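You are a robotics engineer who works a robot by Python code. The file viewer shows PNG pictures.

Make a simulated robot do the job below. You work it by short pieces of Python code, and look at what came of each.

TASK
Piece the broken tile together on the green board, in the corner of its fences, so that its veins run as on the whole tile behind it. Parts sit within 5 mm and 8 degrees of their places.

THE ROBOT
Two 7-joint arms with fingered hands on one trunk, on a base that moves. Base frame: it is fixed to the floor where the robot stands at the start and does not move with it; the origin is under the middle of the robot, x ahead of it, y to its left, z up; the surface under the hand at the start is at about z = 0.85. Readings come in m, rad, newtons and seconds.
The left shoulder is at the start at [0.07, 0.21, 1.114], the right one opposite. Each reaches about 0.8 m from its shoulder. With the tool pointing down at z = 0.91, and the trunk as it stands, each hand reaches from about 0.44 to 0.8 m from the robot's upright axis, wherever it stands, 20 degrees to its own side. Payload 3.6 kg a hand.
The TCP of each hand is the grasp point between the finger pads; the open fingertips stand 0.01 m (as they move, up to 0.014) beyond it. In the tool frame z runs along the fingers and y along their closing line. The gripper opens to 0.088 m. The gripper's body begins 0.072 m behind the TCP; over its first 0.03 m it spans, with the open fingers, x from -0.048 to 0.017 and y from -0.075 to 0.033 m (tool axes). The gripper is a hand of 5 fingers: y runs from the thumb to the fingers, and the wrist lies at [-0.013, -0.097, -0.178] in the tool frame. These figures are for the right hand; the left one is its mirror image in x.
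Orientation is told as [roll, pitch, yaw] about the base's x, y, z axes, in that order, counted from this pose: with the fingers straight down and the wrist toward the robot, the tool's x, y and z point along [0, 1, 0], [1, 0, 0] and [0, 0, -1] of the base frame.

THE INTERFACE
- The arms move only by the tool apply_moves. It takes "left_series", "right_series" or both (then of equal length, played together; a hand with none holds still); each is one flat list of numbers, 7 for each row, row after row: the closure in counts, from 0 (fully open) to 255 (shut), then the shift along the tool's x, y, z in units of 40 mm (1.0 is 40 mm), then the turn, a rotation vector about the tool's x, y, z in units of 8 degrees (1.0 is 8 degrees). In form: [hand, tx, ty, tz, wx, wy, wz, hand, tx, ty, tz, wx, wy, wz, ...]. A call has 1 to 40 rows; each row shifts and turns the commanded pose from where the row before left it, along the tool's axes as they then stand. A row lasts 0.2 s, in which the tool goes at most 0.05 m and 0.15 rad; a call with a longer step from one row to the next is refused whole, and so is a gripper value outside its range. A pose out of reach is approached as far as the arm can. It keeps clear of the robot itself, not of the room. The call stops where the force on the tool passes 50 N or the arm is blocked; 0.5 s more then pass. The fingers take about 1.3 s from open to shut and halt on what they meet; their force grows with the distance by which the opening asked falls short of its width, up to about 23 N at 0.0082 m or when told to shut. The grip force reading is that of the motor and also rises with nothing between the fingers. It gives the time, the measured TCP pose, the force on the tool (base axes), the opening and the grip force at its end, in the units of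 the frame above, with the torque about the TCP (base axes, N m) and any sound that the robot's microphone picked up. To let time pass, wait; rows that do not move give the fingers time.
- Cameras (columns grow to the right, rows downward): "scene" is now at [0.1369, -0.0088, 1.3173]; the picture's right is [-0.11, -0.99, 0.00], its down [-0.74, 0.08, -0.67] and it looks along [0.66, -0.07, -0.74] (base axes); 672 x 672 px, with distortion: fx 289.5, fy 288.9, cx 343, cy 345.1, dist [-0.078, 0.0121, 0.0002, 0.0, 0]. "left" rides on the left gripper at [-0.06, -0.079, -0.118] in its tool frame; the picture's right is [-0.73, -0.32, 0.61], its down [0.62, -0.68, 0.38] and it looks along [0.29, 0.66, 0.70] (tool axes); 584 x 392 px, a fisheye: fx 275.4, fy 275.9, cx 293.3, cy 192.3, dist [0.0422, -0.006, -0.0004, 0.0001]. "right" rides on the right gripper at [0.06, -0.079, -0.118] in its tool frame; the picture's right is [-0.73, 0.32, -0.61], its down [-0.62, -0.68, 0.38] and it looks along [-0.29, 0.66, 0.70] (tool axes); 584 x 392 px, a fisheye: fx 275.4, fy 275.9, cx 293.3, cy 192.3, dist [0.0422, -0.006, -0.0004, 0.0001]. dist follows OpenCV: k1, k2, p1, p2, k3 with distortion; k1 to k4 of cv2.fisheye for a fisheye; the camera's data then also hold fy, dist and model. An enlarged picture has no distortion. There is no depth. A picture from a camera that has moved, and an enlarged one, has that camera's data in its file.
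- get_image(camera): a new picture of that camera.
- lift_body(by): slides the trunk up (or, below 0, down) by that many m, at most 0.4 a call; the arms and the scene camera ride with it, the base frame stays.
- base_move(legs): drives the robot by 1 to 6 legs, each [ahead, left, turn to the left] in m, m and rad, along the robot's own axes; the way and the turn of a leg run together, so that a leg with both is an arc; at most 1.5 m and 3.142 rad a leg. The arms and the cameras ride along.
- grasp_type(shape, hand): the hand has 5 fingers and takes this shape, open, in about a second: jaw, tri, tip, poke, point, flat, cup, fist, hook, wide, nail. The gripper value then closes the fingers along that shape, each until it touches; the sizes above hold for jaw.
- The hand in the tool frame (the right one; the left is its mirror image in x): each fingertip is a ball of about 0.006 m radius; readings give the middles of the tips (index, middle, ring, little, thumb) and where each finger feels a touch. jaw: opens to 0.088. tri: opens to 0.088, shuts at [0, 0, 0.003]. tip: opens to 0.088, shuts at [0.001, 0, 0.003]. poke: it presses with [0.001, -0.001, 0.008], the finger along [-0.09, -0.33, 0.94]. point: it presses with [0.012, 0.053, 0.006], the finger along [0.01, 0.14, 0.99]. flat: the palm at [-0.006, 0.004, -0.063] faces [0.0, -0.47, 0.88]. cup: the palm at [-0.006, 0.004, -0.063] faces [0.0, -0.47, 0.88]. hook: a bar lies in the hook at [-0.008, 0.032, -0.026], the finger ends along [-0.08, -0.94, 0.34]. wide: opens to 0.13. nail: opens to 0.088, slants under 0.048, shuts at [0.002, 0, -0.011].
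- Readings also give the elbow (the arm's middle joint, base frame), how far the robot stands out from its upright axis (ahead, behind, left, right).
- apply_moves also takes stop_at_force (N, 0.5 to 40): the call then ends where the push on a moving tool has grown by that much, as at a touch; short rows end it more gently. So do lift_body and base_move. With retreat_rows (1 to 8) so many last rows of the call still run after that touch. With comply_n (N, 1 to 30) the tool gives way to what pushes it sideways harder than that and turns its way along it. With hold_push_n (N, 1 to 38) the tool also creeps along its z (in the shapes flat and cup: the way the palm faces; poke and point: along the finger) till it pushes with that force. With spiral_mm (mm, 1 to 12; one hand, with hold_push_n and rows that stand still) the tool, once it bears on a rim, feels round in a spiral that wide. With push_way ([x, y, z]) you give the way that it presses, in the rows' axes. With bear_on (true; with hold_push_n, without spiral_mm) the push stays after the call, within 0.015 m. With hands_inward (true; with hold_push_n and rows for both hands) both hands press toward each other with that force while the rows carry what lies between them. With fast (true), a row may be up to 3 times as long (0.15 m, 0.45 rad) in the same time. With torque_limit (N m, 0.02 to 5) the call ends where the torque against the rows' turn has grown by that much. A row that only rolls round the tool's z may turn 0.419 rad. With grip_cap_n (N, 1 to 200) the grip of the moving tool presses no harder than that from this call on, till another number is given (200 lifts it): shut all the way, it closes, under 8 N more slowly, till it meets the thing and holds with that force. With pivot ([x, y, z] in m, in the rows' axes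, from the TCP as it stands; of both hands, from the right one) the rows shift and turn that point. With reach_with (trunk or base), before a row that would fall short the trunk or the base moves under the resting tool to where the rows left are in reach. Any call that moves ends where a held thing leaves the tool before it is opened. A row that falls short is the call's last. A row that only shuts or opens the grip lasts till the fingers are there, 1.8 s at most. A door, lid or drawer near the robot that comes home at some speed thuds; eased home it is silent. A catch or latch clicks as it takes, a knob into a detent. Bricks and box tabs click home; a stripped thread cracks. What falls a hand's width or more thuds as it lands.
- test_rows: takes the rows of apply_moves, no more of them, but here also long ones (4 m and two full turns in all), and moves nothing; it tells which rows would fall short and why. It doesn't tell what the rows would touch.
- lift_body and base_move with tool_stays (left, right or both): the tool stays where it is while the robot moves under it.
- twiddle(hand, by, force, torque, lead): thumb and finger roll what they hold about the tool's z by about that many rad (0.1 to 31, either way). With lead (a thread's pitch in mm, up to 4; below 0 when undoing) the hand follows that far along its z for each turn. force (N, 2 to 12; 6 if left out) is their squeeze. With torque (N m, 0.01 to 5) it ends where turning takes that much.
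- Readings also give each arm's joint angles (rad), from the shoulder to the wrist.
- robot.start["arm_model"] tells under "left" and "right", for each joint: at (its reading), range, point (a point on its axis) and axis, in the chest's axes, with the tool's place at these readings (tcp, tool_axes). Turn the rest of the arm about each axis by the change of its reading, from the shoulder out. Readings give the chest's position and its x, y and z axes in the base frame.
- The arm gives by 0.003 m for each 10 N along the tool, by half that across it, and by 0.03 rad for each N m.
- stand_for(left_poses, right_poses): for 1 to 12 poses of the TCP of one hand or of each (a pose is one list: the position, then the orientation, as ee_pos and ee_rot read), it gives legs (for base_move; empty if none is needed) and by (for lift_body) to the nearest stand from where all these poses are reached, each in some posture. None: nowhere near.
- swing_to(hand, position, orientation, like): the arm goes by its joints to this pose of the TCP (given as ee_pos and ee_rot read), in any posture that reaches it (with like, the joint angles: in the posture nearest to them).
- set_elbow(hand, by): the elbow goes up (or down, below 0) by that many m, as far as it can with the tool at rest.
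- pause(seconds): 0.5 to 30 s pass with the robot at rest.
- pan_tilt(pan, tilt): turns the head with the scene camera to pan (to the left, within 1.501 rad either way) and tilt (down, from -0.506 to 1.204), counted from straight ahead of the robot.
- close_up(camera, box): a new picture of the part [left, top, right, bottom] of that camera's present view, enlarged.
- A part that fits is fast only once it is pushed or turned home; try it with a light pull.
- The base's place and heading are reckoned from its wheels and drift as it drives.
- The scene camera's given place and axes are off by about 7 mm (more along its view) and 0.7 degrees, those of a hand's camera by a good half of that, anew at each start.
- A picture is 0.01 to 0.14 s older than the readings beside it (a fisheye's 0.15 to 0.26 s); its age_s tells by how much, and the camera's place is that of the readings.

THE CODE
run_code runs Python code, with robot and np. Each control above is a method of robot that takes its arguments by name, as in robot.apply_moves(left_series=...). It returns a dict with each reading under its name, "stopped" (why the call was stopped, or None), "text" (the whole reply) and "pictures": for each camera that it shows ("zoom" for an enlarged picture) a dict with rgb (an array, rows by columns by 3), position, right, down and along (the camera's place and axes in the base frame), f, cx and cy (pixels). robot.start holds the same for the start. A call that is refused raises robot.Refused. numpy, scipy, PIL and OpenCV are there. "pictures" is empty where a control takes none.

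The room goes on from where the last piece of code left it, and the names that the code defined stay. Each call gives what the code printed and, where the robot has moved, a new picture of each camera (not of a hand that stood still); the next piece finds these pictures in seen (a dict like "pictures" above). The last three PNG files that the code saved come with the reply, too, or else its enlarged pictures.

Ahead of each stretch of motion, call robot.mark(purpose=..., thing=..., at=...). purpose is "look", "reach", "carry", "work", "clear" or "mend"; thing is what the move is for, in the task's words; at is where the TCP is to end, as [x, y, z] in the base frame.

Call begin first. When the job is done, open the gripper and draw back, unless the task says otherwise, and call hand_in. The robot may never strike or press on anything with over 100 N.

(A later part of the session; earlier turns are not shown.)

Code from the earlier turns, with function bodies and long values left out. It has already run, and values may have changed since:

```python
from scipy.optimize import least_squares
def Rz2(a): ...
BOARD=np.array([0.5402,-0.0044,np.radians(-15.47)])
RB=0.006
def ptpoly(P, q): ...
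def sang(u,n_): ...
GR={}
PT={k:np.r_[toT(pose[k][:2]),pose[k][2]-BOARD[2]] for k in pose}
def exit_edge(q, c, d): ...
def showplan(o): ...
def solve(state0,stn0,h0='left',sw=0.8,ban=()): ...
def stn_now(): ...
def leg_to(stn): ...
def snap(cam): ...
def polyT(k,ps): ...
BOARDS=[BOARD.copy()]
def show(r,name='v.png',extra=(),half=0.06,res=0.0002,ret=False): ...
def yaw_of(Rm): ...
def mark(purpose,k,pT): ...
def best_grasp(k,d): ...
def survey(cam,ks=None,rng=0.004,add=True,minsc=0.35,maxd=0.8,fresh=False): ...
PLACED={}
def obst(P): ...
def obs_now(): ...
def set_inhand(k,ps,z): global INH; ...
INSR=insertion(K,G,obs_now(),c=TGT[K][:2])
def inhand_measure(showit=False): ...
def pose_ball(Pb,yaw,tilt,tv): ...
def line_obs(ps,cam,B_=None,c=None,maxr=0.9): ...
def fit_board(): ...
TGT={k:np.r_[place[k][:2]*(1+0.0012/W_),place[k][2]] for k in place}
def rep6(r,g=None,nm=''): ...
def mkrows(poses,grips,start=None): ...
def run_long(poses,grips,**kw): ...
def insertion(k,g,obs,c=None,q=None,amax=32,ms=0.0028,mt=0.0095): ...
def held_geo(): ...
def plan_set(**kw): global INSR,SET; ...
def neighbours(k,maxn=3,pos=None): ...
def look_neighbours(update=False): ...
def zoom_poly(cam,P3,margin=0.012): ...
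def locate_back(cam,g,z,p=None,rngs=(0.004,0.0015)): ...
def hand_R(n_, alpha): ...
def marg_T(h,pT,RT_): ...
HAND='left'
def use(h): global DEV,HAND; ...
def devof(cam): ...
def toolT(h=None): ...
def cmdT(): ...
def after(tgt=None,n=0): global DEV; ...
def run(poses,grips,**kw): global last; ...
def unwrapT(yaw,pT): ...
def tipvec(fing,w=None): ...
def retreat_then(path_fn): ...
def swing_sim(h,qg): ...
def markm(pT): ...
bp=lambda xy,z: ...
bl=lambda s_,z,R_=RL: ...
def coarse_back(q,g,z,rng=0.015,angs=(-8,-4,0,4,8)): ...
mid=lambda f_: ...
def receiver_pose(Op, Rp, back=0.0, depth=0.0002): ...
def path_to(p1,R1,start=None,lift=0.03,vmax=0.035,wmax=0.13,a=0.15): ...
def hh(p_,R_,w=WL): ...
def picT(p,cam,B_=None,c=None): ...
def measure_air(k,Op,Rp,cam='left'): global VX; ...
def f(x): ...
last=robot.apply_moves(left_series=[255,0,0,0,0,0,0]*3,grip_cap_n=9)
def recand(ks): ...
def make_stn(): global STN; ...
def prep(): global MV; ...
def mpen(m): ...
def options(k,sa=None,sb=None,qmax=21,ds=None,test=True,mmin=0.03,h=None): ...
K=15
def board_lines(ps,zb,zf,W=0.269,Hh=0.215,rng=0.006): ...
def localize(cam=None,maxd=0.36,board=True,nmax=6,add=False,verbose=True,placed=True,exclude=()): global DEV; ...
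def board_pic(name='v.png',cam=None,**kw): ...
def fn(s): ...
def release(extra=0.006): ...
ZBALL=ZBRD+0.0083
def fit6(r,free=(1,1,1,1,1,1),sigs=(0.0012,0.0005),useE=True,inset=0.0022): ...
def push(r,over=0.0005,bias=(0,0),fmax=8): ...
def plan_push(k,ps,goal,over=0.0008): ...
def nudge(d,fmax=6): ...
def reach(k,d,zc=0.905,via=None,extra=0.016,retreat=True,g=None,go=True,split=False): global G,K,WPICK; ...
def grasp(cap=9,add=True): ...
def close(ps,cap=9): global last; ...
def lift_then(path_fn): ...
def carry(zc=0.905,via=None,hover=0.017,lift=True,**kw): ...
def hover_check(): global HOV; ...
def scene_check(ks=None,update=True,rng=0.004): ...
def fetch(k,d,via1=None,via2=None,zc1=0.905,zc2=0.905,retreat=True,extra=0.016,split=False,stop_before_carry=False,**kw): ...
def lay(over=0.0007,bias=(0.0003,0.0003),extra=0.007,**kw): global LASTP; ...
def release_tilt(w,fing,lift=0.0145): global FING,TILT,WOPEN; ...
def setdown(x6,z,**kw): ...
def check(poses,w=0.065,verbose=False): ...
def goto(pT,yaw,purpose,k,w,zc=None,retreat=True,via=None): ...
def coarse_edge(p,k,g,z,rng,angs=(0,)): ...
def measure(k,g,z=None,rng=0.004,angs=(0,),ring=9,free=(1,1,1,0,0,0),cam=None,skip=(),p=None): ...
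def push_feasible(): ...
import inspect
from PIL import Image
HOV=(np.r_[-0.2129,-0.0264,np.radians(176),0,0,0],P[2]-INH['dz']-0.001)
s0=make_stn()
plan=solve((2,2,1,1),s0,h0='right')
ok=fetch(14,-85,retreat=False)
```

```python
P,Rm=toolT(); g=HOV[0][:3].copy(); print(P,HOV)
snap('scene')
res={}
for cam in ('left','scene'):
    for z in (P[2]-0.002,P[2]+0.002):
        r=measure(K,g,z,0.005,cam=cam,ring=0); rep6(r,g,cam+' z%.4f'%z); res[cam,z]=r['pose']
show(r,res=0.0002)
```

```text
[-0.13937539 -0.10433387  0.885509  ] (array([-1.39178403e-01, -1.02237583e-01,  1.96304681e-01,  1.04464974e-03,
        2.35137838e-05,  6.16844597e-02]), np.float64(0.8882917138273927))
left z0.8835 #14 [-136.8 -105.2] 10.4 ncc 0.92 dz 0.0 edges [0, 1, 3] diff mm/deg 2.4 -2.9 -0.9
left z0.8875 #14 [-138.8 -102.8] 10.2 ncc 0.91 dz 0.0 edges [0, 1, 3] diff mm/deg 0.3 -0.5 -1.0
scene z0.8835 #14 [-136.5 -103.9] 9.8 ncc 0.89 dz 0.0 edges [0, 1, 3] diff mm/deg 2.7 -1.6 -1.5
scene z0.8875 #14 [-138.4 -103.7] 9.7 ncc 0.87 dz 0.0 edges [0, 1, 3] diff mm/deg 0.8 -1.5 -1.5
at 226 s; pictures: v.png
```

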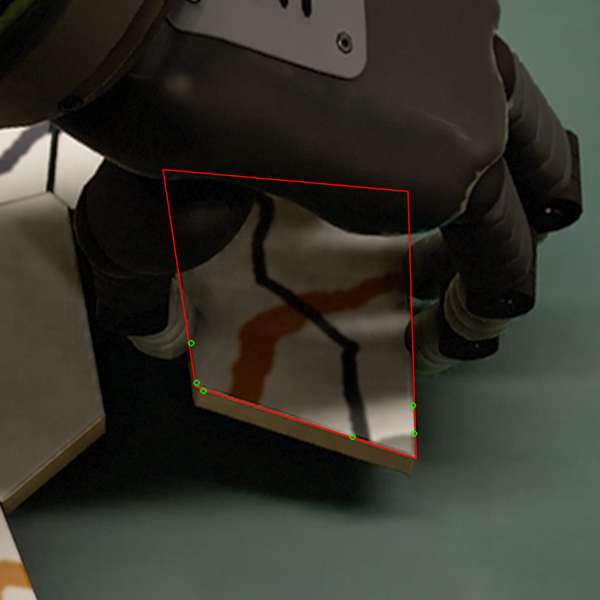

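```python
def tri_held(minn=0.85):
    """cross the hand camera's and the scene camera's views of the held shard"""
    global HOV
    P,Rm=toolT(); g=HOV[0][:3].copy(); snap('scene'); z0=P[2]-0.001; A=[];b=[];th=[]
    for cam in (HAND,'scene'):
        try: r=measure(K,g,z0,0.005,cam=cam,ring=0)
        except Exception: r=None
        if r is None or r['ncc']<minn or (len(r['E'])<2 and r['ncc']<0.95): print('no view from',cam,None if r is None else round(r['ncc'],2)); return False
        o=r['q']['position']; s=(r['pose'][:2]-o[:2])/(z0-o[2]); th.append(r['pose'][2])
        for i in (0,1): A.append(np.r_[np.eye(2)[i],-s[i]]); b.append(r['pose'][i])
    x,res,*_=np.linalg.lstsq(np.array(A),np.array(b),rcond=None)
    print('triangulated',np.round(x[:2]*1000,1),'dz %.1f'%((P[2]-z0-x[2])*1000),'res %.1f'%(np.sqrt(res[0])*1000),'vs hover',np.round((x[:2]-g[:2])*1000,1),'th',np.round(np.degrees(np.array(th)-g[2]),1))
    if np.sqrt(res[0])<0.0015 and abs(x[2])<0.005: HOV=(np.r_[x[:2],np.mean(th),0,0,0],z0+x[2]); return True
    return False
tri_held()
print(lay(over=0.0007,bias=(0.001,0.0003)))
```

```text
triangulated [-137.7 -103.8] dz -0.2 res 0.3 vs hover [ 1.5 -1.5] th [-0.8 -1.5]
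set-down 21 mm towards -102 deg, 16 off normal, fingers pushes
correction [-1.7 -0.6] z 0.8678
t 227.9 n9 STOP stopped in row 9 (left hand): the force on the tool changed by as much| err mm [-0.6  1.2  3.1] mrad [ 1  0 -3] | F [-0.1, 0.1, -0.3] gap 0.0394 grip 9.4 touch [0, 1, 4]
loc p18 p6 p15 wr wb dev [-0.4  0.1  1.4] rms 0.23 z 0.8685
t 230.2 n5 | err mm [-1.7 -0.8  0.4] mrad [-1 -5 -3] | F [-0.2, 0.3, -0.2] gap 0.0545 grip 0.1 touch []
loc p18 p6 p15 wr wb dev [-0.1  3.4  0.6] rms 0.60 z 0.8763
released #14 [-138.1 -105.7] 9.3 ncc 0.99 dz 0.0 edges [0, 1, 3] diff mm/deg 1.4 -1.4 -2.0
dz 1.1  ball z 7.8  other tip clear 16.0
push 22.6 mm, 12 deg off normal, corner 25.8 mm, gap 2.9, side shift -3.5, yaw change -3.9
t 232.3 n9 | err mm [-0.9 -1.8  0.4] mrad [8 2 2] | F [0.4, -0.2, 0.6] gap 0.0549 grip 0.0 touch [0]
loc p18 p5 p15 p11 wr wb dev [-0.9  0.6 -0.2] rms 0.30 z 0.8781
pushed #14 [-135.6  -85.3] 10.0 ncc 0.96 dz 0.0 edges [0, 1, 3] diff mm/deg -0.7 -1.5 -1.3
tip gap [ 0.1 -0.2] ball z [9.  9.4]
neighbours vs record: 
True
at 232 s; pictures: scene, left, v.png
```

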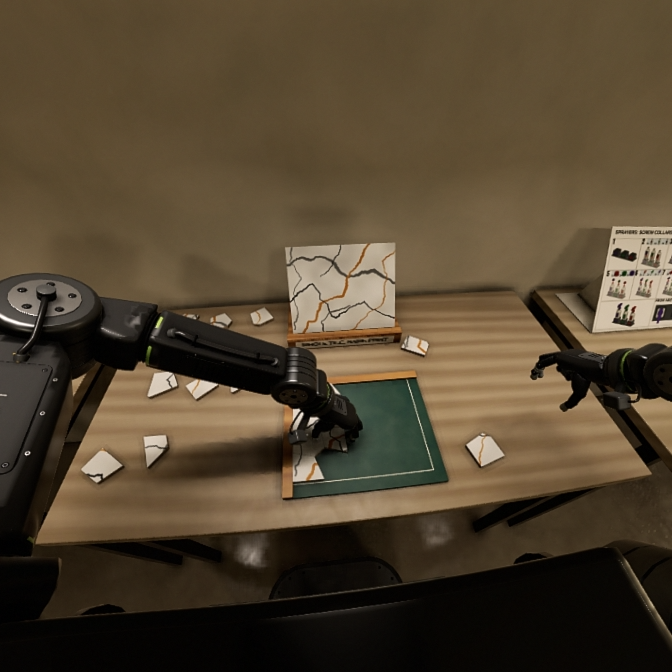

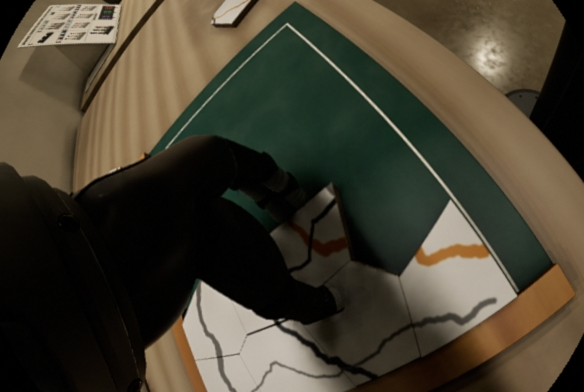

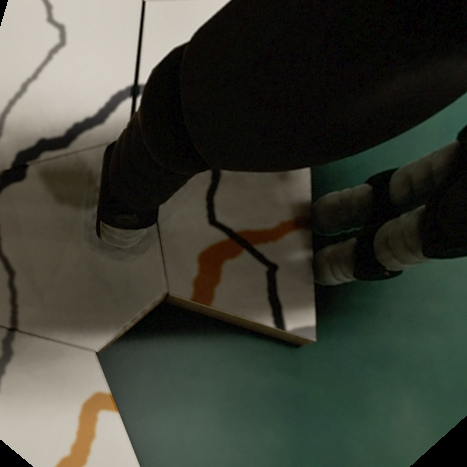

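```python
SB=np.array([-0.525,0.02,np.radians(-37),0.1])
print('here'); options(13,qmax=22)
print('next stand'); options(13,sb=SB,qmax=22)
print({d:int(g['q']) for d,g in GR[13].items()})
import matplotlib
```

```text
here
next stand
#13 l place -175 pick -61 q5 w44 m 0.59 0.15 clr 312 26 | ins l27 dir-130 an17 F | True 
#13 l place -170 pick -56 q10 w44 m 0.58 0.19 clr 312 25 | ins l27 dir-130 an17 F | True 
#13 l place -165 pick -51 q15 w46 m 0.55 0.23 clr 312 25 | ins l28 dir-127 an14 F | True 
#13 l place -160 pick -46 q21 w47 m 0.51 0.27 clr 311 25 | ins l25 dir-132 an19 F | True 
{-180: 0, -175: 5, -170: 10, -165: 15, -160: 21, -20: 20, -15: 15, -10: 10, -5: 5, 0: 0, 5: 5, 10: 10, 15: 15, 20: 20, 165: 17, 170: 10, 175: 5}
Traceback (most recent call last):
  File "code112", line 5, in <module>
    import matplotlib
ModuleNotFoundError: No module named 'matplotlib'
at 232 s; pictures: scene
```

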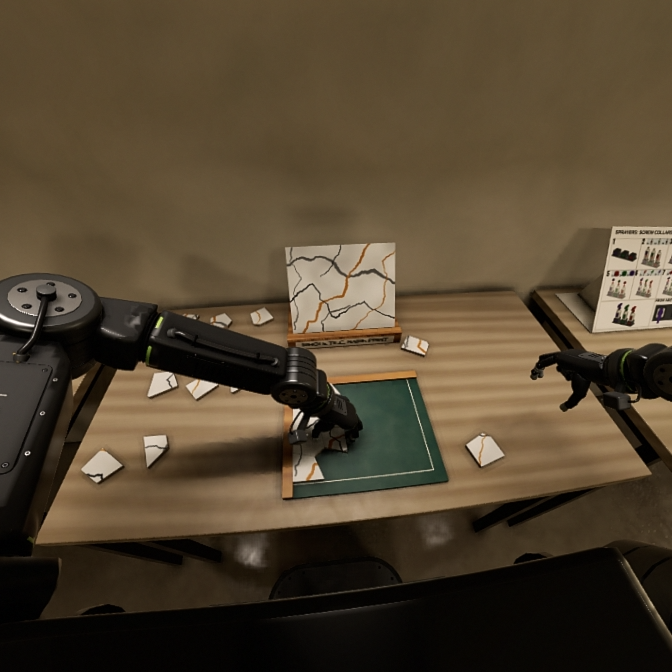

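```python
from PIL import ImageDraw
def layout(items,name='lay.png',s=3.2):
    im=Image.new('RGB',(int(330*s),int(280*s)),'white'); dr=ImageDraw.Draw(im); px=lambda P:[((20-p[1]*1000)*s,(20-p[0]*1000)*s) for p in np.atleast_2d(P)]
    for k in TGT:
        dr.polygon(px(polyT(k,PLACED[k] if k in PLACED else TGT[k])),fill=(200,200,200) if k in PLACED else None,outline=(90,90,90)); dr.text(px(TGT[k][:2])[0],str(k),fill='black')
    for k,d,ins in items:
        g=best_grasp(k,d); off=ins['d']*ins['l']; dr.polygon(px(polyT(k,TGT[k])+off),outline='red')
        for i,t in enumerate(g['tips']+TGT[k][:2]+off):
            (x,y),=px(t); dr.ellipse([x-6*s,y-6*s,x+6*s,y+6*s],outline='blue' if i<2 else 'green')
        dr.line(px(np.array([TGT[k][:2],TGT[k][:2]+ins['d']*(ins['l']+.03)])),fill='red')
    im.save(name)
ins=insertion(13,best_grasp(13,-175),obs_now(),c=TGT[13][:2]); print(ins); layout([(13,-175,ins)])
print(np.round(polyT(13,TGT[13])*1000,1))
```

```text
{'cost': np.float64(36.14095200576617), 'd': array([-0.64278761, -0.76604444]), 'l': np.float64(0.027999999999999983), 'an': np.float64(17.409091047609003), 'fing': np.True_, 'edge': np.int64(2), 'shift': np.float64(0.027182032409808432)}
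[[  -0.8  -87.8]
 [ -44.7 -113.4]
 [ -44.9 -142.6]
 [  -0.8 -161. ]]
at 232 s; pictures: lay.png
```

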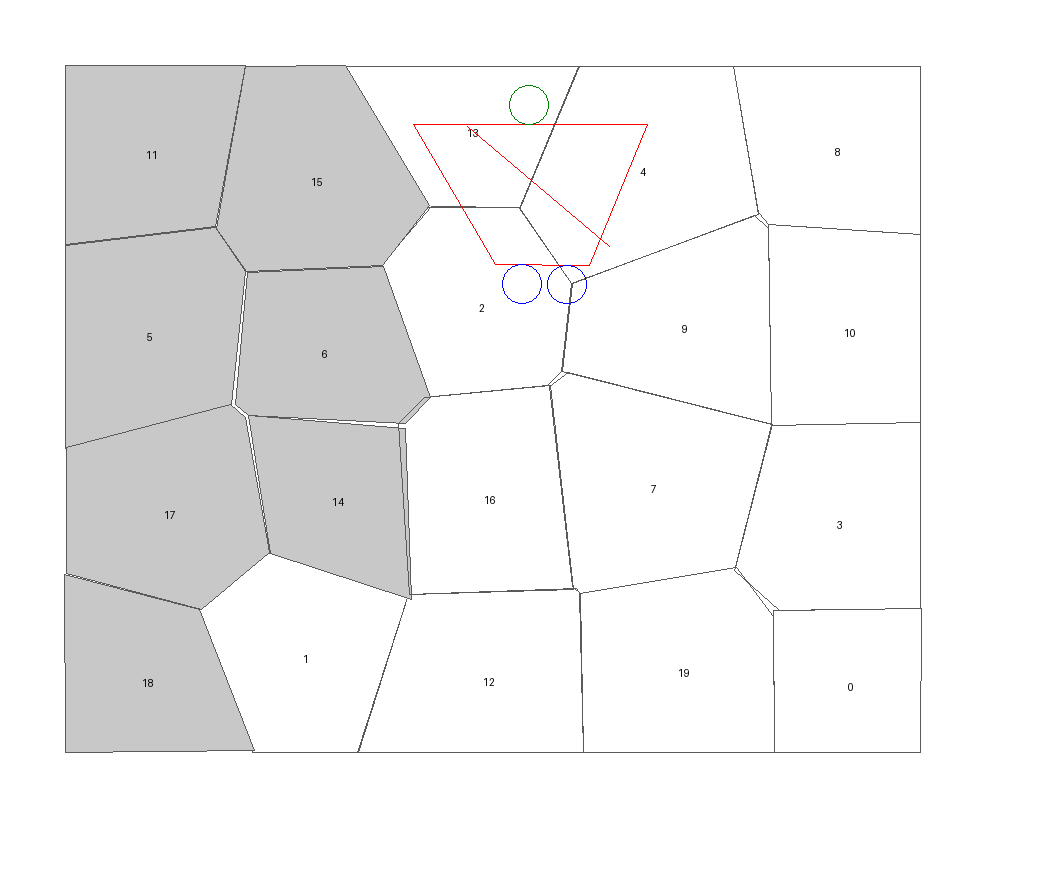

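```python
def plan_push(k,ps,goal,over=0.0008):
    D=goal[:2]-ps[:2]; L=np.linalg.norm(D); d=D/L; q=polyT(k,ps); i,Pc,nn,em=exit_edge(q,ps[:2],-d)
    if i!=INSR['edge']:   # keep to the planned edge
        i=INSR['edge']; a,b=q[i],q[(i+1)%len(q)]; t=(b-a)/np.linalg.norm(b-a); nn=np.array([t[1],-t[0]]); Pc=ps[:2]-d*((a-ps[:2])@nn/(-d@nn))
    a,b=q[i],q[(i+1)%len(q)]; Le=np.linalg.norm(b-a); t=(b-a)/Le; m_=min(0.008 if FING else 0.003,Le/2); Pc=a+t*np.clip((Pc-a)@t,m_,Le-m_)
    P,Rm=toolT(); tv=tipvec(FING); B0=P+Rm@tv; y=yaw_of(Rm); yy=y
    if FING: yy=np.arctan2(nn[1],nn[0]); yy=y+(yy-y+np.pi)%(2*np.pi)-np.pi
    Bc=Pc+nn*RB; gap=(B0[:2]-Bc)@nn; Ba=Bc-d*(np.clip(gap/max(-d@nn,.5)*0.5,0.0015,0.003) if gap>0 else 0.0035); Be=Bc+d*(L+over)
    print('push %.1f mm, %.0f deg off normal, corner %.1f mm, gap %.1f, side shift %.1f, yaw change %.1f'%(L*1000,sang(-d,nn),em*1000,gap*1000,((Ba-B0[:2])@[-nn[1],nn[0]])*1000,np.degrees(yy-y)))
    def balls(B,yw): return B+np.array([[.0073],[-.0073]] if FING else [[0.]])*np.array([-np.sin(yw),np.cos(yw)])
    clr=lambda B,yw:ptpoly(balls(B,yw),q)[0].min()-RB
    c0,c1=clr(B0[:2],y),clr(Ba,yy); o=[]; n0=int(np.ceil(max(np.linalg.norm(Ba-B0[:2])/0.005,abs(yy-y)/0.11,1))); mo=9
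    for j in range(1,n0+1):
        f_=j/n0; B=B0[:2]+(Ba-B0[:2])*f_; yw=y+(yy-y)*f_; need=c0+(c1-c0)*f_+(0.002*np.sin(np.pi*f_) if abs(yy-y)>0.4 else 0)-1e-4
        while clr(B,yw)<min(need,0.0045): B=B+0.0003*(B-ps[:2])/np.linalg.norm(B-ps[:2])
        mo=min(mo,min(ptpoly(balls(B,yw),ob)[0].min()-RB for ob in obs_now())); o.append(pose_ball(np.r_[B,ZBALL],yw,TILT,tv))
    if mo<0.002: print('pusher passes a neighbour at %.1f mm'%(mo*1000))
    Lt=np.linalg.norm(Be-Ba); ss=[Lt,Lt-0.001,Lt-0.003]
    while ss[-1]>0.0045: ss.append(ss[-1]-0.0042)
    for s_ in [x for x in ss[::-1] if x>0]: o.append(pose_ball(np.r_[Ba+d*s_,ZBALL],yy,TILT,tv))
    return o
LASTP=14
print(fetch(13,-175,stop_before_carry=True))
```

```text
grasp w 44.3 l 0 an [-5. -5. -5.] pick yaw -62
t 237.1 n18 | err mm [-2.   1.3 -1.4] mrad [ 3 -5 -3] | F [0.0, 0.5, -0.3] gap 0.0614 grip 0.0 touch []
loc 9 dev [-1.2 -0.  -0.3] rms 0.15 z 0.8777
target #13 [-121.9  287. ] 15.7 ncc 0.98 dz 0.0 edges [0, 1, 3] diff mm/deg 0.0 -0.5 0.3
correction mm [ 1.2 -1.9] deg 0.4
t 238.9 n7 | err mm [ 0.3 -0.4  1.8] mrad [3 0 0] | F [0.7, 0.4, 0.3] gap 0.0614 grip 0.2 touch []
t 241.4 n0 |  | F [-0.3, -0.3, 3.5] gap 0.0385 grip 9.0 touch [0, 1, 4]
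w 0.0443 [[-0.008, 0.0194, 0.0058], [0.0086, 0.0199, 0.0036], [-0.0008, -0.0265, 0.0024]]
no landmarks
gripped #13 [-124.5  288. ] 16.8 ncc 0.96 dz 0.3 edges [0, 3] diff mm/deg -2.6 1.0 1.1
tilt [-3.2  0.6] inh [-6.3  0.2] dz 0.1
scene: 14:(-0.6 -0.8 -0.3) 15:(0.2 -0.4 0.6) | not seen: []
True
at 241 s; pictures: scene, left, v.png
```

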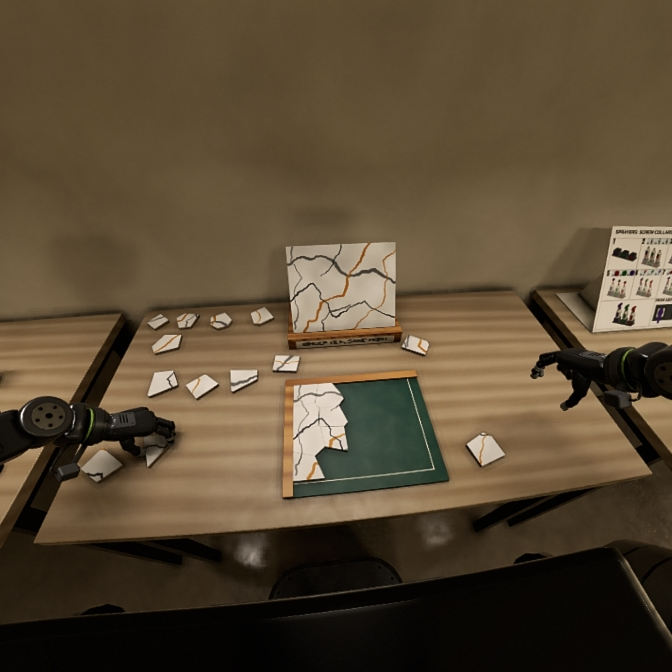

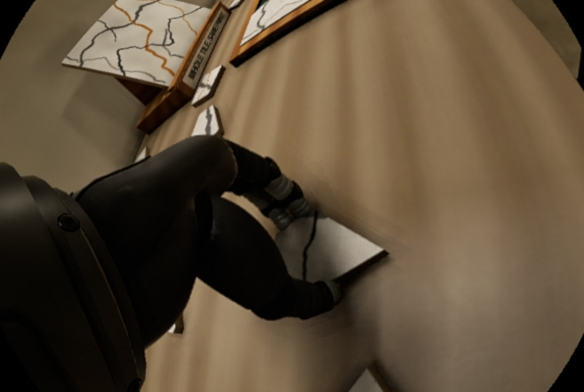

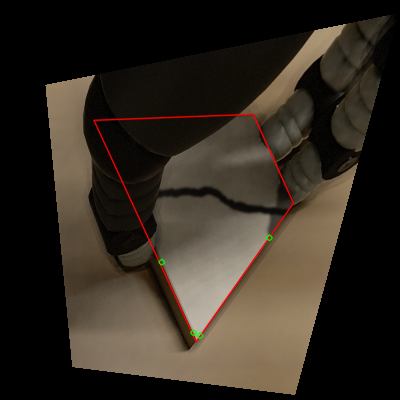

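```python
o0=survey('scene',fresh=True,maxd=2,add=False)
P,Rm=toolT(); ps=[(P+[0,0,z],Rm) for z in (0.002,0.008,0.022,0.04,0.05)]
tgt=np.r_[TGT[13][:2]+[-.018,-.021],0.868]
mark('carry',13,tgt); run(ps,255)
print(last['left_touch'],last['left_finger_gap'])
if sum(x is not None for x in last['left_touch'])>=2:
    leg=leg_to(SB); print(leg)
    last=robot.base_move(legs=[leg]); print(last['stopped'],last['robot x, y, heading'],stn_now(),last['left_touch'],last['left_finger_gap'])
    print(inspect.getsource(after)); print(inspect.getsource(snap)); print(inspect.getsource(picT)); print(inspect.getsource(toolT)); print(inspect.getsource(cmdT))
```

```text
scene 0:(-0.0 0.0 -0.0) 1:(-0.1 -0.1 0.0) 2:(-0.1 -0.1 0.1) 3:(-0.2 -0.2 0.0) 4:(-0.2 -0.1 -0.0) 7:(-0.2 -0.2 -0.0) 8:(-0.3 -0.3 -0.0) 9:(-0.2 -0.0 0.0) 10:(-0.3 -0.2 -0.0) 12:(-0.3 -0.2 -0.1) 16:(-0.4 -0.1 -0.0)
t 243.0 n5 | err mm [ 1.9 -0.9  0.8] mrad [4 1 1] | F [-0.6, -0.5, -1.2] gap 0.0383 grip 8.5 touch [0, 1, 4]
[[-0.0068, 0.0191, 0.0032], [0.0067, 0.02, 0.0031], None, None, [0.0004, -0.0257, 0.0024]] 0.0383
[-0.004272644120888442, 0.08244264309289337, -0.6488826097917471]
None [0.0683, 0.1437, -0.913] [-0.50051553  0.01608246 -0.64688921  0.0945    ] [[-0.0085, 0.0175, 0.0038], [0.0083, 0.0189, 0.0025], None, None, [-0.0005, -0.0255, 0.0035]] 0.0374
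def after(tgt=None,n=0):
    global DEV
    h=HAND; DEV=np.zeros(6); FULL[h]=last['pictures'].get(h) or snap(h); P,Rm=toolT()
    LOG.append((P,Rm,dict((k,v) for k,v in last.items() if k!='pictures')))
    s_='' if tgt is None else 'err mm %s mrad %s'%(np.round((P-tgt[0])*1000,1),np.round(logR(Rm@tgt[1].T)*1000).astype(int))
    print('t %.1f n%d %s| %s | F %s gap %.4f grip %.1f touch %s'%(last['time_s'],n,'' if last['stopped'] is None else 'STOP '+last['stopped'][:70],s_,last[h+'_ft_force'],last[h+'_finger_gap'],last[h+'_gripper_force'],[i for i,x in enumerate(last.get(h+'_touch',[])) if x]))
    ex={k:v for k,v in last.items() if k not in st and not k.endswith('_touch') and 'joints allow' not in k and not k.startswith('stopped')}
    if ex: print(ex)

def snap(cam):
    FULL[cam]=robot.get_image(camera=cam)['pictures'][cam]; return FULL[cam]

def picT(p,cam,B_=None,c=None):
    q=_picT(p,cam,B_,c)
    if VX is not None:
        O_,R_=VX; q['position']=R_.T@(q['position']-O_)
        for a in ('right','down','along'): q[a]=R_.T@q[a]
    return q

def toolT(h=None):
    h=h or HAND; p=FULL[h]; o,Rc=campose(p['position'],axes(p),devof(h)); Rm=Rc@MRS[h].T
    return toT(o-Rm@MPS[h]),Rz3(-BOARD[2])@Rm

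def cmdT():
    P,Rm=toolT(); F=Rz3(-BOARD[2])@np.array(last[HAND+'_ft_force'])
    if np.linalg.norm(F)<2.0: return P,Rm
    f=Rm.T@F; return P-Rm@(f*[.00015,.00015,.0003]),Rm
at 245 s; pictures: scene, right, left, 1350_zoom.png, 1351_zoom.png, 1352_zoom.png
```

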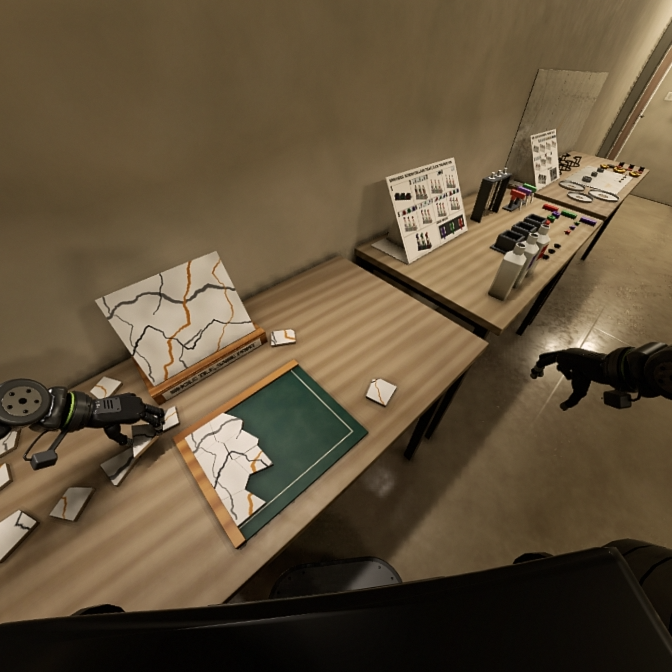

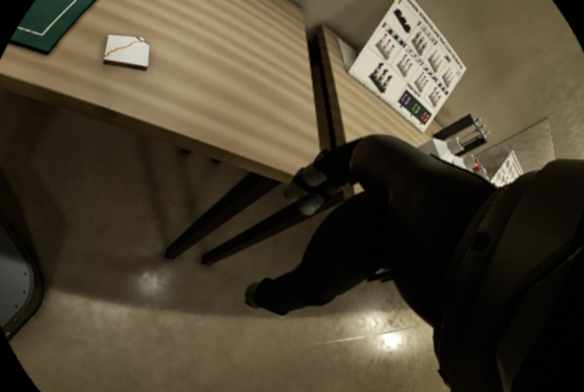

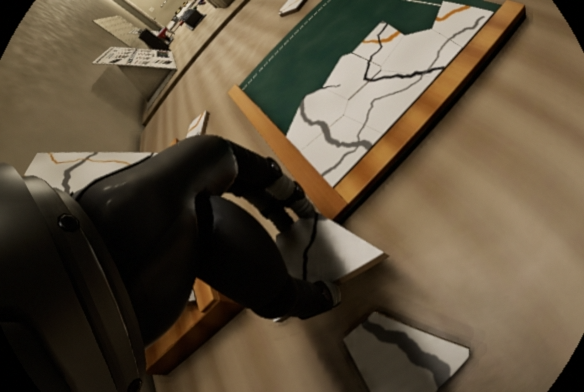

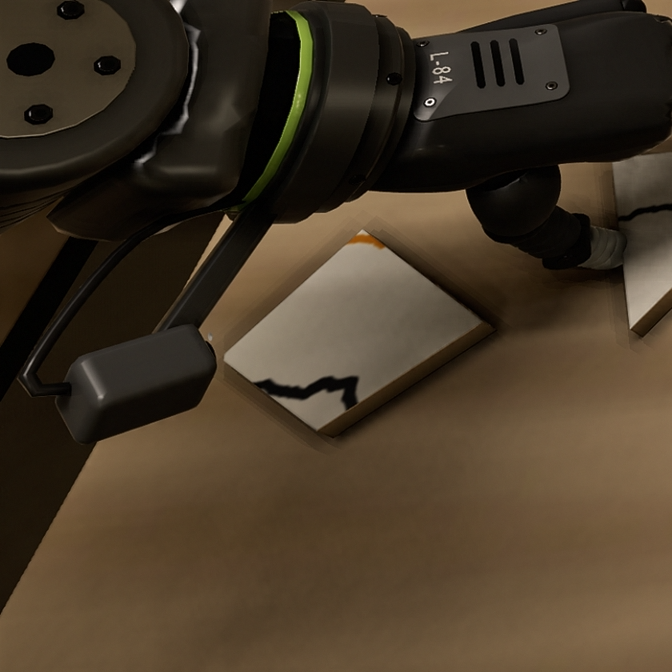

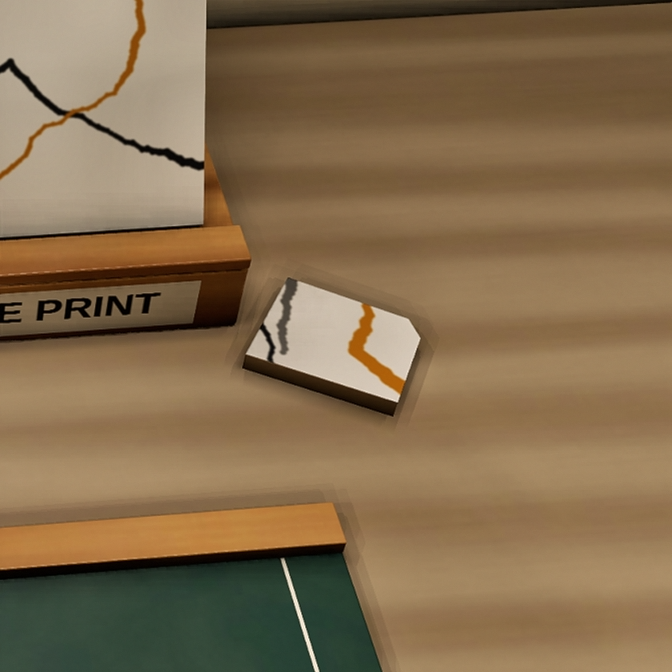

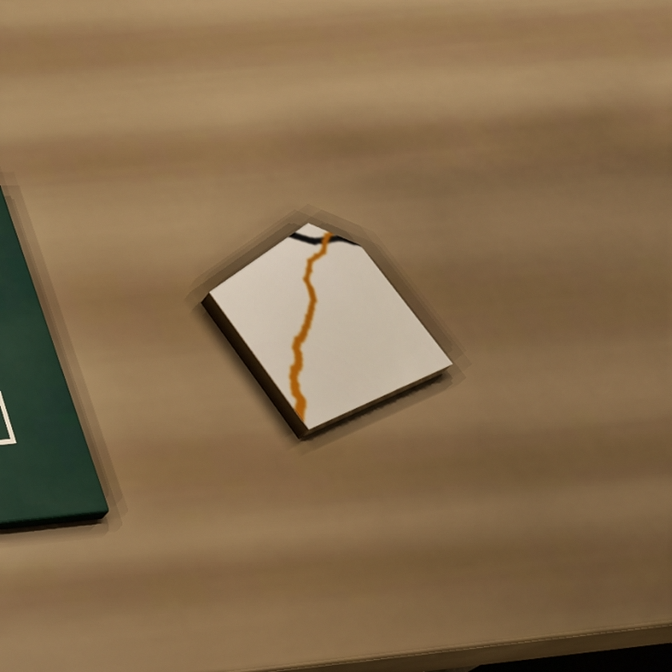

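```python
print({k:v for k,v in last.items() if k not in('pictures','text')})
def reboard(rng=0.012,it=2):
    global BOARD
    for i in range(it):
        o=survey('scene',fresh=True,maxd=2,rng=rng if i==0 else 0.004,minsc=0.6,add=False); A=[PT[k][:2] for k in o]; B=[o[k]['pose'][:2] for k in o]
        if i:
            o2=scene_check(update=False); A+=[PLACED[k][:2] for k in o2]; B+=[o2[k][:2] for k in o2]
        A,B=np.array(A),np.array(B)
        s=least_squares(lambda x:((A@Rz2(x[2]).T+x[:2]-B)/0.0005).ravel(),np.zeros(3),loss='soft_l1'); x=s.x
        print('n',len(A),'shift mm',np.round(x[:2]*1000,1),'deg %.2f'%np.degrees(x[2]),'rms mm %.2f'%(np.sqrt(np.mean(s.fun**2))*0.5))
        BOARD=np.r_[BOARD[:2]+Rz2(BOARD[2])@x[:2],BOARD[2]+x[2]]
BOARDS.append(BOARD.copy())
reboard(); print(BOARD,stn_now())
snap('left'); DEV=np.zeros(6); localize(); board_pic(cam='scene')
```

```text
{'stopped': None, 'time_s': 245.3, 'left_ee_pos': [0.5845, 0.0326, 0.9083], 'left_ee_rot': [0.0, -0.006, -1.99], 'left_ft_force': [-0.2, -0.4, -0.7], 'left_ft_torque': [0.05, -0.02, -0.02], 'left_finger_gap': 0.0374, 'left_gripper_force': 9.3, 'left_shape': 'tri', 'left_fingertips': [[-0.0084, 0.0221, 0.0042], [0.0086, 0.0226, 0.003], [0.0212, -0.0043, -0.0556], [0.0312, -0.0054, -0.0583], [0.0005, -0.0301, 0.0028]], 'left_touch': [[-0.0085, 0.0175, 0.0038], [0.0083, 0.0189, 0.0025], None, None, [-0.0005, -0.0255, 0.0035]], 'left_joint angles': [1.588, 1.541, -1.99, 1.93, 2.005, -0.74, -1.002], 'left_elbow': [0.5469, 0.3754, 1.1987], 'right_ee_pos': [-0.0391, -0.4048, 1.0015], 'right_ee_rot': [-0.001, -0.006, -0.743], 'right_ft_force': [0.6, -0.1, -1.0], 'right_ft_torque': [0.01, 0.07, 0.01], 'right_finger_gap': 0.0589, 'right_gripper_force': 0.1, 'right_shape': 'tri', 'right_fingertips':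 [[0.0072, 0.0353, 0.0025], [-0.0069, 0.0353, 0.003], [-0.0212, -0.0067, -0.0463], [-0.0318, -0.0078, -0.0528], [-0.0003, -0.0362, 0.0032]], 'right_joint angles': [1.969, 1.977, -1.962, 2.236, 1.358, -1.002, 0.129], 'right_elbow': [-0.3333, -0.15, 1.1587], 'trunk travel left (down, up)': [-0.745, 0.195], 'robot x, y, heading': [0.0683, 0.1437, -0.913], 'stands out': [0.456, 0.267, 0.577, 0.567], 'chest position': [0.0711, 0.1408, 1.2092], 'chest axes': [[0.6083, -0.7937, -0.0012], [0.7937, 0.6083, 0.0005], [0.0003, -0.0013, 1.0]], 'head pan, tilt': [-0.11, 0.838]}
scene 7:(2.9 -5.0 -0.4) 8:(2.2 -5.0 -0.5) 16:(-2.0 -5.6 -0.4)
n 3 shift mm [ 0.5 -4.7] deg -0.44 rms mm 0.05
scene 8:(0.0 -0.1 -0.0) 16:(-0.0 -0.0 0.0)
scene: 11:(0.7 -0.1 0.1) 5:(0.3 -0.5 0.0) 15:(0.6 -0.4 0.7) 6:(0.2 -1.9 0.7) 17:(0.4 -0.5 -0.3) 18:(0.4 -0.3 0.2) 14:(-0.3 -0.8 -0.3) | not seen: []
n 9 shift mm [0.3 0. ] deg -0.01 rms mm 0.14
[ 0.54644183 -0.00820253 -0.27395333] [-0.50140702  0.01688169 -0.63904667  0.0945    ]
loc 9 p11 p5 top dev [-0.2  2.5 -0.8] rms 0.41 z 0.9097
at 245 s; pictures: v.png
```

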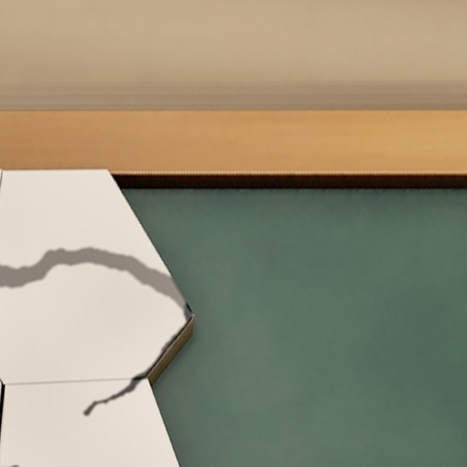

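```python
ok=carry(zc=0.908,lift=False); print(ok)
if ok:
    print(hover_check()); tri_held(); set_inhand(K,HOV[0][:3],HOV[1]); plan_set(); print(INSR); print(push_feasible())
board_pic(polys=obs_now())
```

```text
set-down 23 mm towards -132 deg, 20 off normal, fingers pushes
t 248.5 n13 | err mm [-2.3 -1.5 -1.2] mrad [-5  2  4] | F [-0.2, -0.7, -0.4] gap 0.0369 grip 9.2 touch [0, 1, 4]
True
loc p15 p11 p6 p5 top wr wb dev [ 0.6  0.9 -1.2] rms 0.20 z 0.8838
held #13 [ -36.3 -144.3] -97.5 ncc 0.97 dz -1.6 edges [0, 1, 3] diff mm/deg -0.5 -0.3 0.1
tilt [0.1 0.5]
True
no view from scene 0.38
set-down 24 mm towards -132 deg, 20 off normal, fingers pushes
{'cost': np.float64(33.71534432548849), 'd': array([-0.67559021, -0.73727734]), 'l': np.float64(0.023999999999999987), 'an': np.float64(19.909091047609), 'fing': np.True_, 'edge': np.int64(2), 'shift': np.float64(0.02880399400842)}
push yaw -113 (from -176)
check n=5 clear 99 mm reach ok
True
at 249 s; pictures: scene, left, v.png
```

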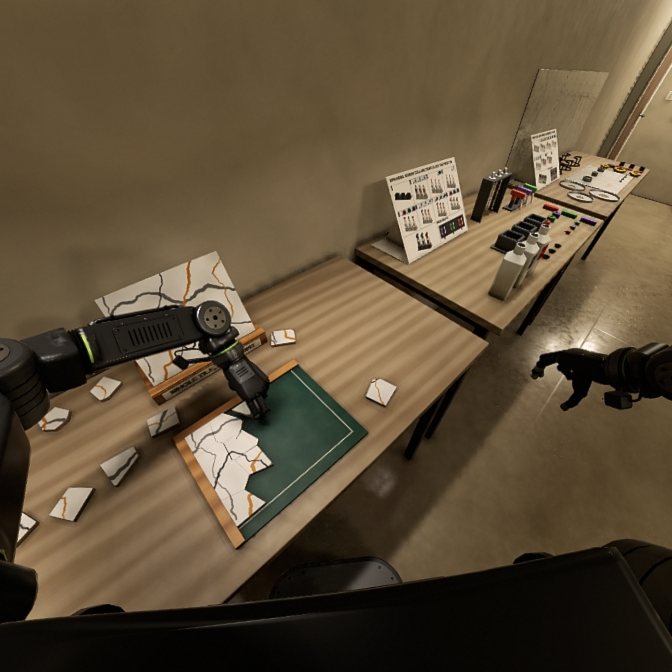

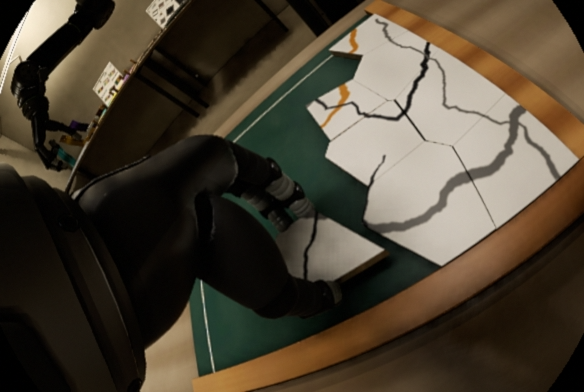

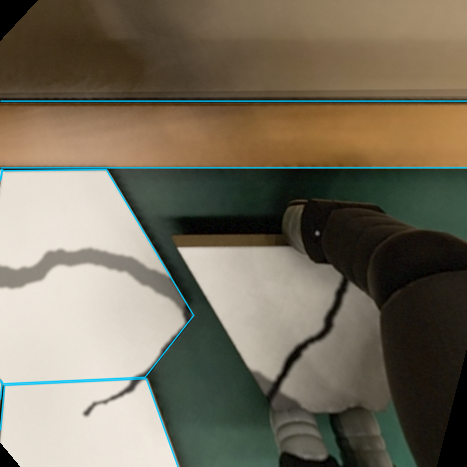

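```python
print(lay(over=0.0009,bias=(0.0003,0.0002)))
```

```text
set-down 24 mm towards -132 deg, 20 off normal, fingers pushes
correction [0.5 0.7] z 0.8683
t 250.6 n9 | err mm [-0.4 -1.5  2.4] mrad [-1  4 -2] | F [-0.8, 0.4, 0.7] gap 0.0377 grip 8.9 touch [0, 1, 4]
loc p15 p11 p6 p5 top wr wb dev [ 0.9  0.  -0.8] rms 0.17 z 0.8684
t 253.5 n5 | err mm [-2.   0.9 -0.3] mrad [ 6 -3 -2] | F [1.0, 0.9, -0.1] gap 0.0565 grip 0.2 touch []
loc p15 p11 p6 p5 top wr dev [ 0.4  2.3 -0.2] rms 0.20 z 0.8759
released #13 [ -36.3 -145. ] 262.0 ncc 0.95 dz 0.0 edges [0, 1, 3] diff mm/deg -0.5 -1.4 -0.1
dz -0.5  ball z 7.5  other tip clear 16.6
push 25.7 mm, 19 deg off normal, corner 8.5 mm, gap -17.0, side shift 22.2, yaw change 63.7
t 258.1 n20 | err mm [-1.9  2.  -0.8] mrad [-2 -1  1] | F [-1.2, -1.7, 0.7] gap 0.0576 grip 0.1 touch [0, 1]
loc p5 p15 p6 p11 wr wb dev [-1.   1.  -0.1] rms 0.21 z 0.8761
pushed #13 [ -19.5 -126.3] 262.5 ncc 0.86 dz 0.0 edges [1, 2] diff mm/deg 0.2 -0.3 0.4
tip gap [-1.5 -1.4] ball z [8.8 7.3]
neighbours vs record: 15:(0.0 0.2 -0.7)
True
at 258 s; pictures: scene, left, v.png
```

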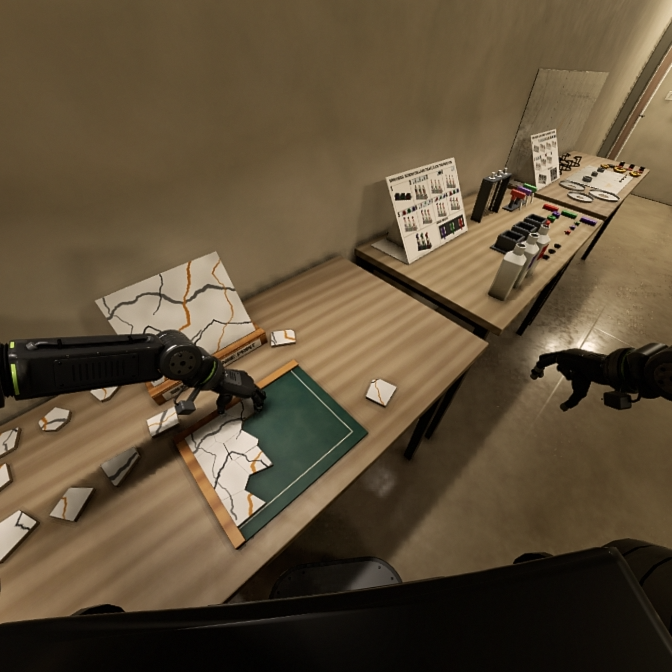

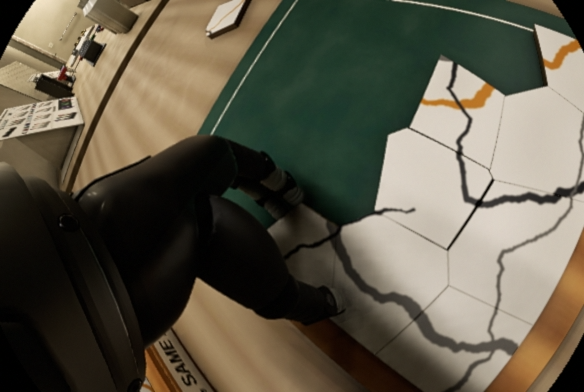

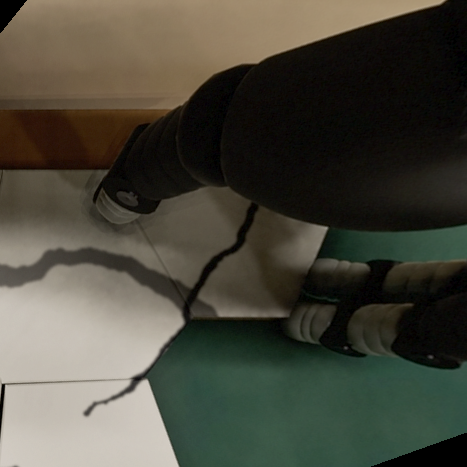

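```python
s0=make_stn(); prep(); plan=solve((3,2,2,1),s0,h0='left'); showplan(plan)
for k in (4,2,1): options(k,qmax=22)
board_pic(cam='scene')
```

```text
cost 11.319136
1 left place 55 pick 57 q18 (-0.501 0.02 -36 0.1)  m 0.31 0.12
4 left place 10 pick 5 q10 (-0.501 0.02 -36 0.1)  m 0.45 0.15
2 left place -175 pick 23 q5 (-0.501 0.02 -36 0.1)  m 0.47 0.30
16 left place 85 pick -42 q11 (-0.501 0.02 -36 0.1) -> (-0.501 0.02 -36 0.2) m 0.33 0.10
12 left place -180 pick -33 q1 (-0.501 0.02 -36 0.2)  m 0.20 0.49
8 left place 0 pick -141 q3 (-0.501 0.02 -36 0.2)  m 0.25 0.23
9 left place -175 pick 15 q19 (-0.501 0.02 -36 0.2)  m 0.23 0.32
7 left place -95 pick 14 q11 (-0.501 0.02 -36 0.2)  m 0.41 0.59
19 left place -90 pick -75 q1 (-0.501 0.02 -36 0.2)  m 0.42 0.47
10 left place 0 pick -98 q3 (-0.501 0.02 -36 0.0)  m 0.44 0.21
3 left place -95 pick -63 q9 (-0.501 0.02 -36 0.0)  m 0.36 0.44
0 left place 0 pick 49 q1 (-0.501 0.02 -36 0.0)  m 0.28 0.19
#4 l place 0 pick -4 q20 w60 m 0.45 0.17 clr 99 8 | ins l17 dir-170 an10 T | True 
#4 l place 5 pick 0 q15 w59 m 0.45 0.16 clr 100 9 | ins l17 dir-170 an10 T | True 
#4 l place 10 pick 5 q10 w59 m 0.44 0.15 clr 99 11 | ins l17 dir-170 an10 T | True 
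#4 l place 15 pick 10 q14 w59 m 0.41 0.14 clr 98 14 | ins l18 dir-162 an2 T | True 
#4 l place 20 pick 15 q19 w60 m 0.39 0.13 clr 97 18 | ins l20 dir-150 an9 T | True 
#2 l place -180 pick 17 q5 w57 m 0.50 0.27 clr 25 44 | ins l34 dir-152 an21 F | True 
#2 l place -175 pick 22 q5 w57 m 0.46 0.30 clr 26 40 | ins l34 dir-152 an21 F | True 
#2 l place -170 pick 27 q10 w58 m 0.42 0.33 clr 27 37 | ins l34 dir-152 an21 F | True 
#2 l place -165 pick 32 q15 w59 m 0.38 0.37 clr 29 34 | ins l34 dir-152 an21 F | True 
#2 l place -160 pick 37 q20 w61 m 0.33 0.41 clr 30 32 | ins l34 dir-152 an21 F | True 
#2 l place -150 pick 47 q21 w63 m 0.26 0.49 clr 34 27 | ins l34 dir-152 an21 F | True 
#2 l place -145 pick 52 q20 w62 m 0.23 0.53 clr 36 25 | ins l28 dir-117 an21 F | True 
#2 l place -125 pick 72 q20 w61 m 0.12 0.59 clr 15 24 | ins l19 dir-107 an11 F | True 
#2 l place -120 pick 77 q18 w62 m 0.10 0.56 clr 6 25 | ins l19 dir-107 an11 F | True 
#2 l place 110 pick -52 q14 w54 m 0.28 0.03 clr 33 42 | ins l23 dir-97 an1 T | False ([3, 4, 5, 6, 7], 'row 7: joint 3, 7 at its end (1 is at the shoulder); short by 0.119 m and 0.681 rad')
#2 l place 115 pick -47 q9 w53 m 0.33 0.03 clr 34 43 | ins l23 dir-97 an1 T | False ([3, 4, 5, 6, 7], 'row 7: joint 3, 7 at its end (1 is at the shoulder); short by 0.128 m and 0.733 rad')
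#2 l place 120 pick -42 q10 w53 m 0.37 0.04 clr 33 45 | ins l22 dir-97 an1 T | False ([5, 6, 7], 'row 9: joint 3, 6 at its end (1 is at the shoulder); short by 0.005 m and 0.14 rad')
#2 l place 125 pick -37 q15 w54 m 0.41 0.04 clr 31 47 | ins l22 dir-97 an1 T | False ([5, 6, 7], 'row 9: joint 3, 6 at its end (1 is at the shoulder); short by 0.005 m and 0.14 rad')
#2 l place 130 pick -32 q20 w55 m 0.44 0.05 clr 28 49 | ins l30 dir-92 an3 T | False ([5, 6], 'row 9: joint 3, 6 at its end (1 is at the shoulder); short by 0.005 m and 0.14 rad')
#2 l place 165 pick 2 q20 w61 m 0.57 0.18 clr 24 54 | ins l34 dir-152 an21 F | True 
#2 l place 170 pick 7 q15 w59 m 0.56 0.20 clr 24 51 | ins l34 dir-152 an21 F | True 
#2 l place 175 pick 12 q10 w58 m 0.55 0.23 clr 25 47 | ins l34 dir-152 an21 F | True 
#1 l place 55 pick 57 q18 w60 m 0.30 0.12 clr 25 11 | ins l21 dir-117 an9 T | False ([3, 4, 5, 6, 7], 'row 6: joint 3, 6 at its end (1 is at the shoulder); short by 0.031 m and 0.0 rad')
#1 l place 60 pick 62 q21 w59 m 0.25 0.12 clr 17 9 | ins l22 dir-115 an7 T | False ([3, 4, 5, 6, 7], 'row 6: joint 3, 6 at its end (1 is at the shoulder); short by 0.041 m and 0.0 rad')
at 258 s; pictures: scene, v.png
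```

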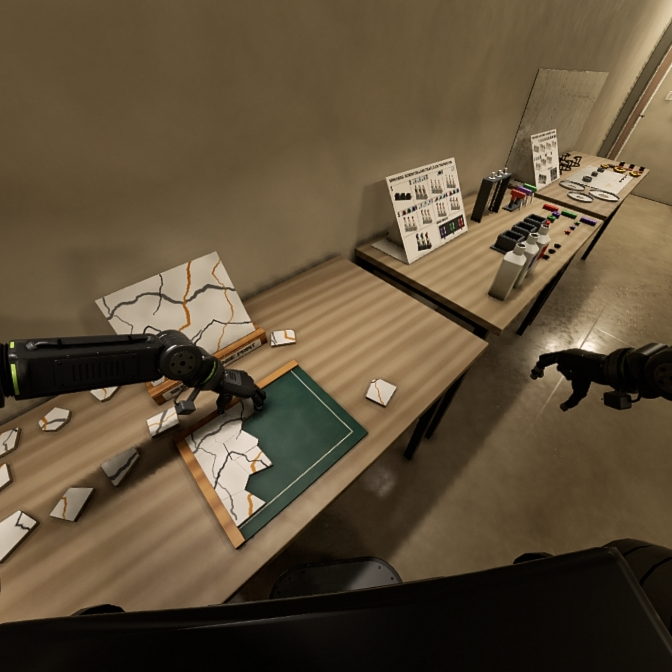

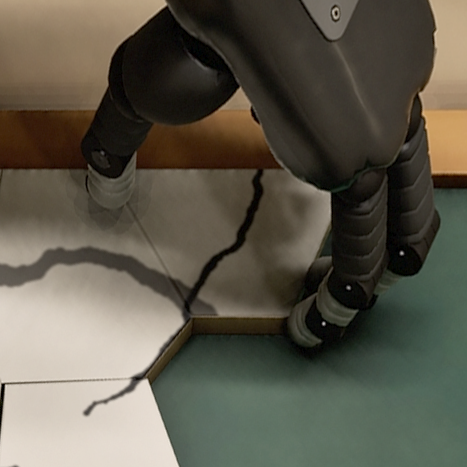

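```python
print({d:(int(g['q']),int(g['w']*1000)) for d,g in GR[1].items()})
S=stn_now()
for dz in (0.0,0.05,0.15,0.2):
    sb=S.copy(); sb[3]=dz; print('dz',dz); options(1,sa=S,sb=sb,qmax=24,mmin=0.0)
board_pic(cam='scene')
```

```text
{-180: (16, 59), -175: (21, 60), -125: (17, 60), -120: (19, 60), -90: (20, 55), -30: (21, 62), -20: (19, 60), -15: (14, 59), -10: (9, 58), -5: (11, 58), 0: (16, 59), 5: (21, 60), 10: (21, 61), 55: (18, 60), 60: (21, 59), 90: (20, 55), 160: (21, 59), 165: (16, 59), 170: (9, 58), 175: (11, 58)}
dz 0.0
#1 l place 55 pick 57 q18 w60 m 0.30 0.02 clr 25 11 | ins l21 dir-117 an9 T | False ([3, 4, 5, 6, 7], 'row 6: joint 3, 6 at its end (1 is at the shoulder); short by 0.068 m and 0.0 rad')
#1 l place 60 pick 62 q21 w59 m 0.25 0.04 clr 17 9 | ins l22 dir-115 an7 T | False ([3, 4, 5, 6, 7], 'row 6: joint 3, 6 at its end (1 is at the shoulder); short by 0.074 m and 0.0 rad')
dz 0.05
#1 l place 55 pick 57 q18 w60 m 0.30 0.11 clr 25 11 | ins l21 dir-117 an9 T | False ([3, 4, 5, 6, 7], 'row 6: joint 3, 6 at its end (1 is at the shoulder); short by 0.051 m and 0.0 rad')
#1 l place 60 pick 62 q21 w59 m 0.25 0.12 clr 17 9 | ins l22 dir-115 an7 T | False ([3, 4, 5, 6, 7], 'row 6: joint 3, 6 at its end (1 is at the shoulder); short by 0.059 m and 0.0 rad')
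dz 0.15
#1 l place 55 pick 57 q18 w60 m 0.30 0.09 clr 25 11 | ins l21 dir-117 an9 T | False ([3, 4, 5, 6, 7], 'row 7: joint 3, 6 at its end (1 is at the shoulder); short by 0.197 m and 0.017 rad')
#1 l place 60 pick 62 q21 w59 m 0.25 0.10 clr 17 9 | ins l22 dir-115 an7 T | False ([3, 4, 5, 6, 7], 'row 7: joint 3, 6 at its end (1 is at the shoulder); short by 0.208 m and 0.017 rad')
dz 0.2
#1 l place 55 pick 57 q18 w60 m 0.30 0.07 clr 25 11 | ins l21 dir-117 an9 T | False ([3, 4, 5, 6, 7], 'row 7: joint 3, 6 at its end (1 is at the shoulder); short by 0.136 m and 0.017 rad')
#1 l place 60 pick 62 q21 w59 m 0.25 0.08 clr 17 9 | ins l22 dir-115 an7 T | False ([3, 4, 5, 6, 7], 'row 7: joint 3, 6 at its end (1 is at the shoulder); short by 0.146 m and 0.017 rad')
at 258 s; pictures: scene, v.png
```

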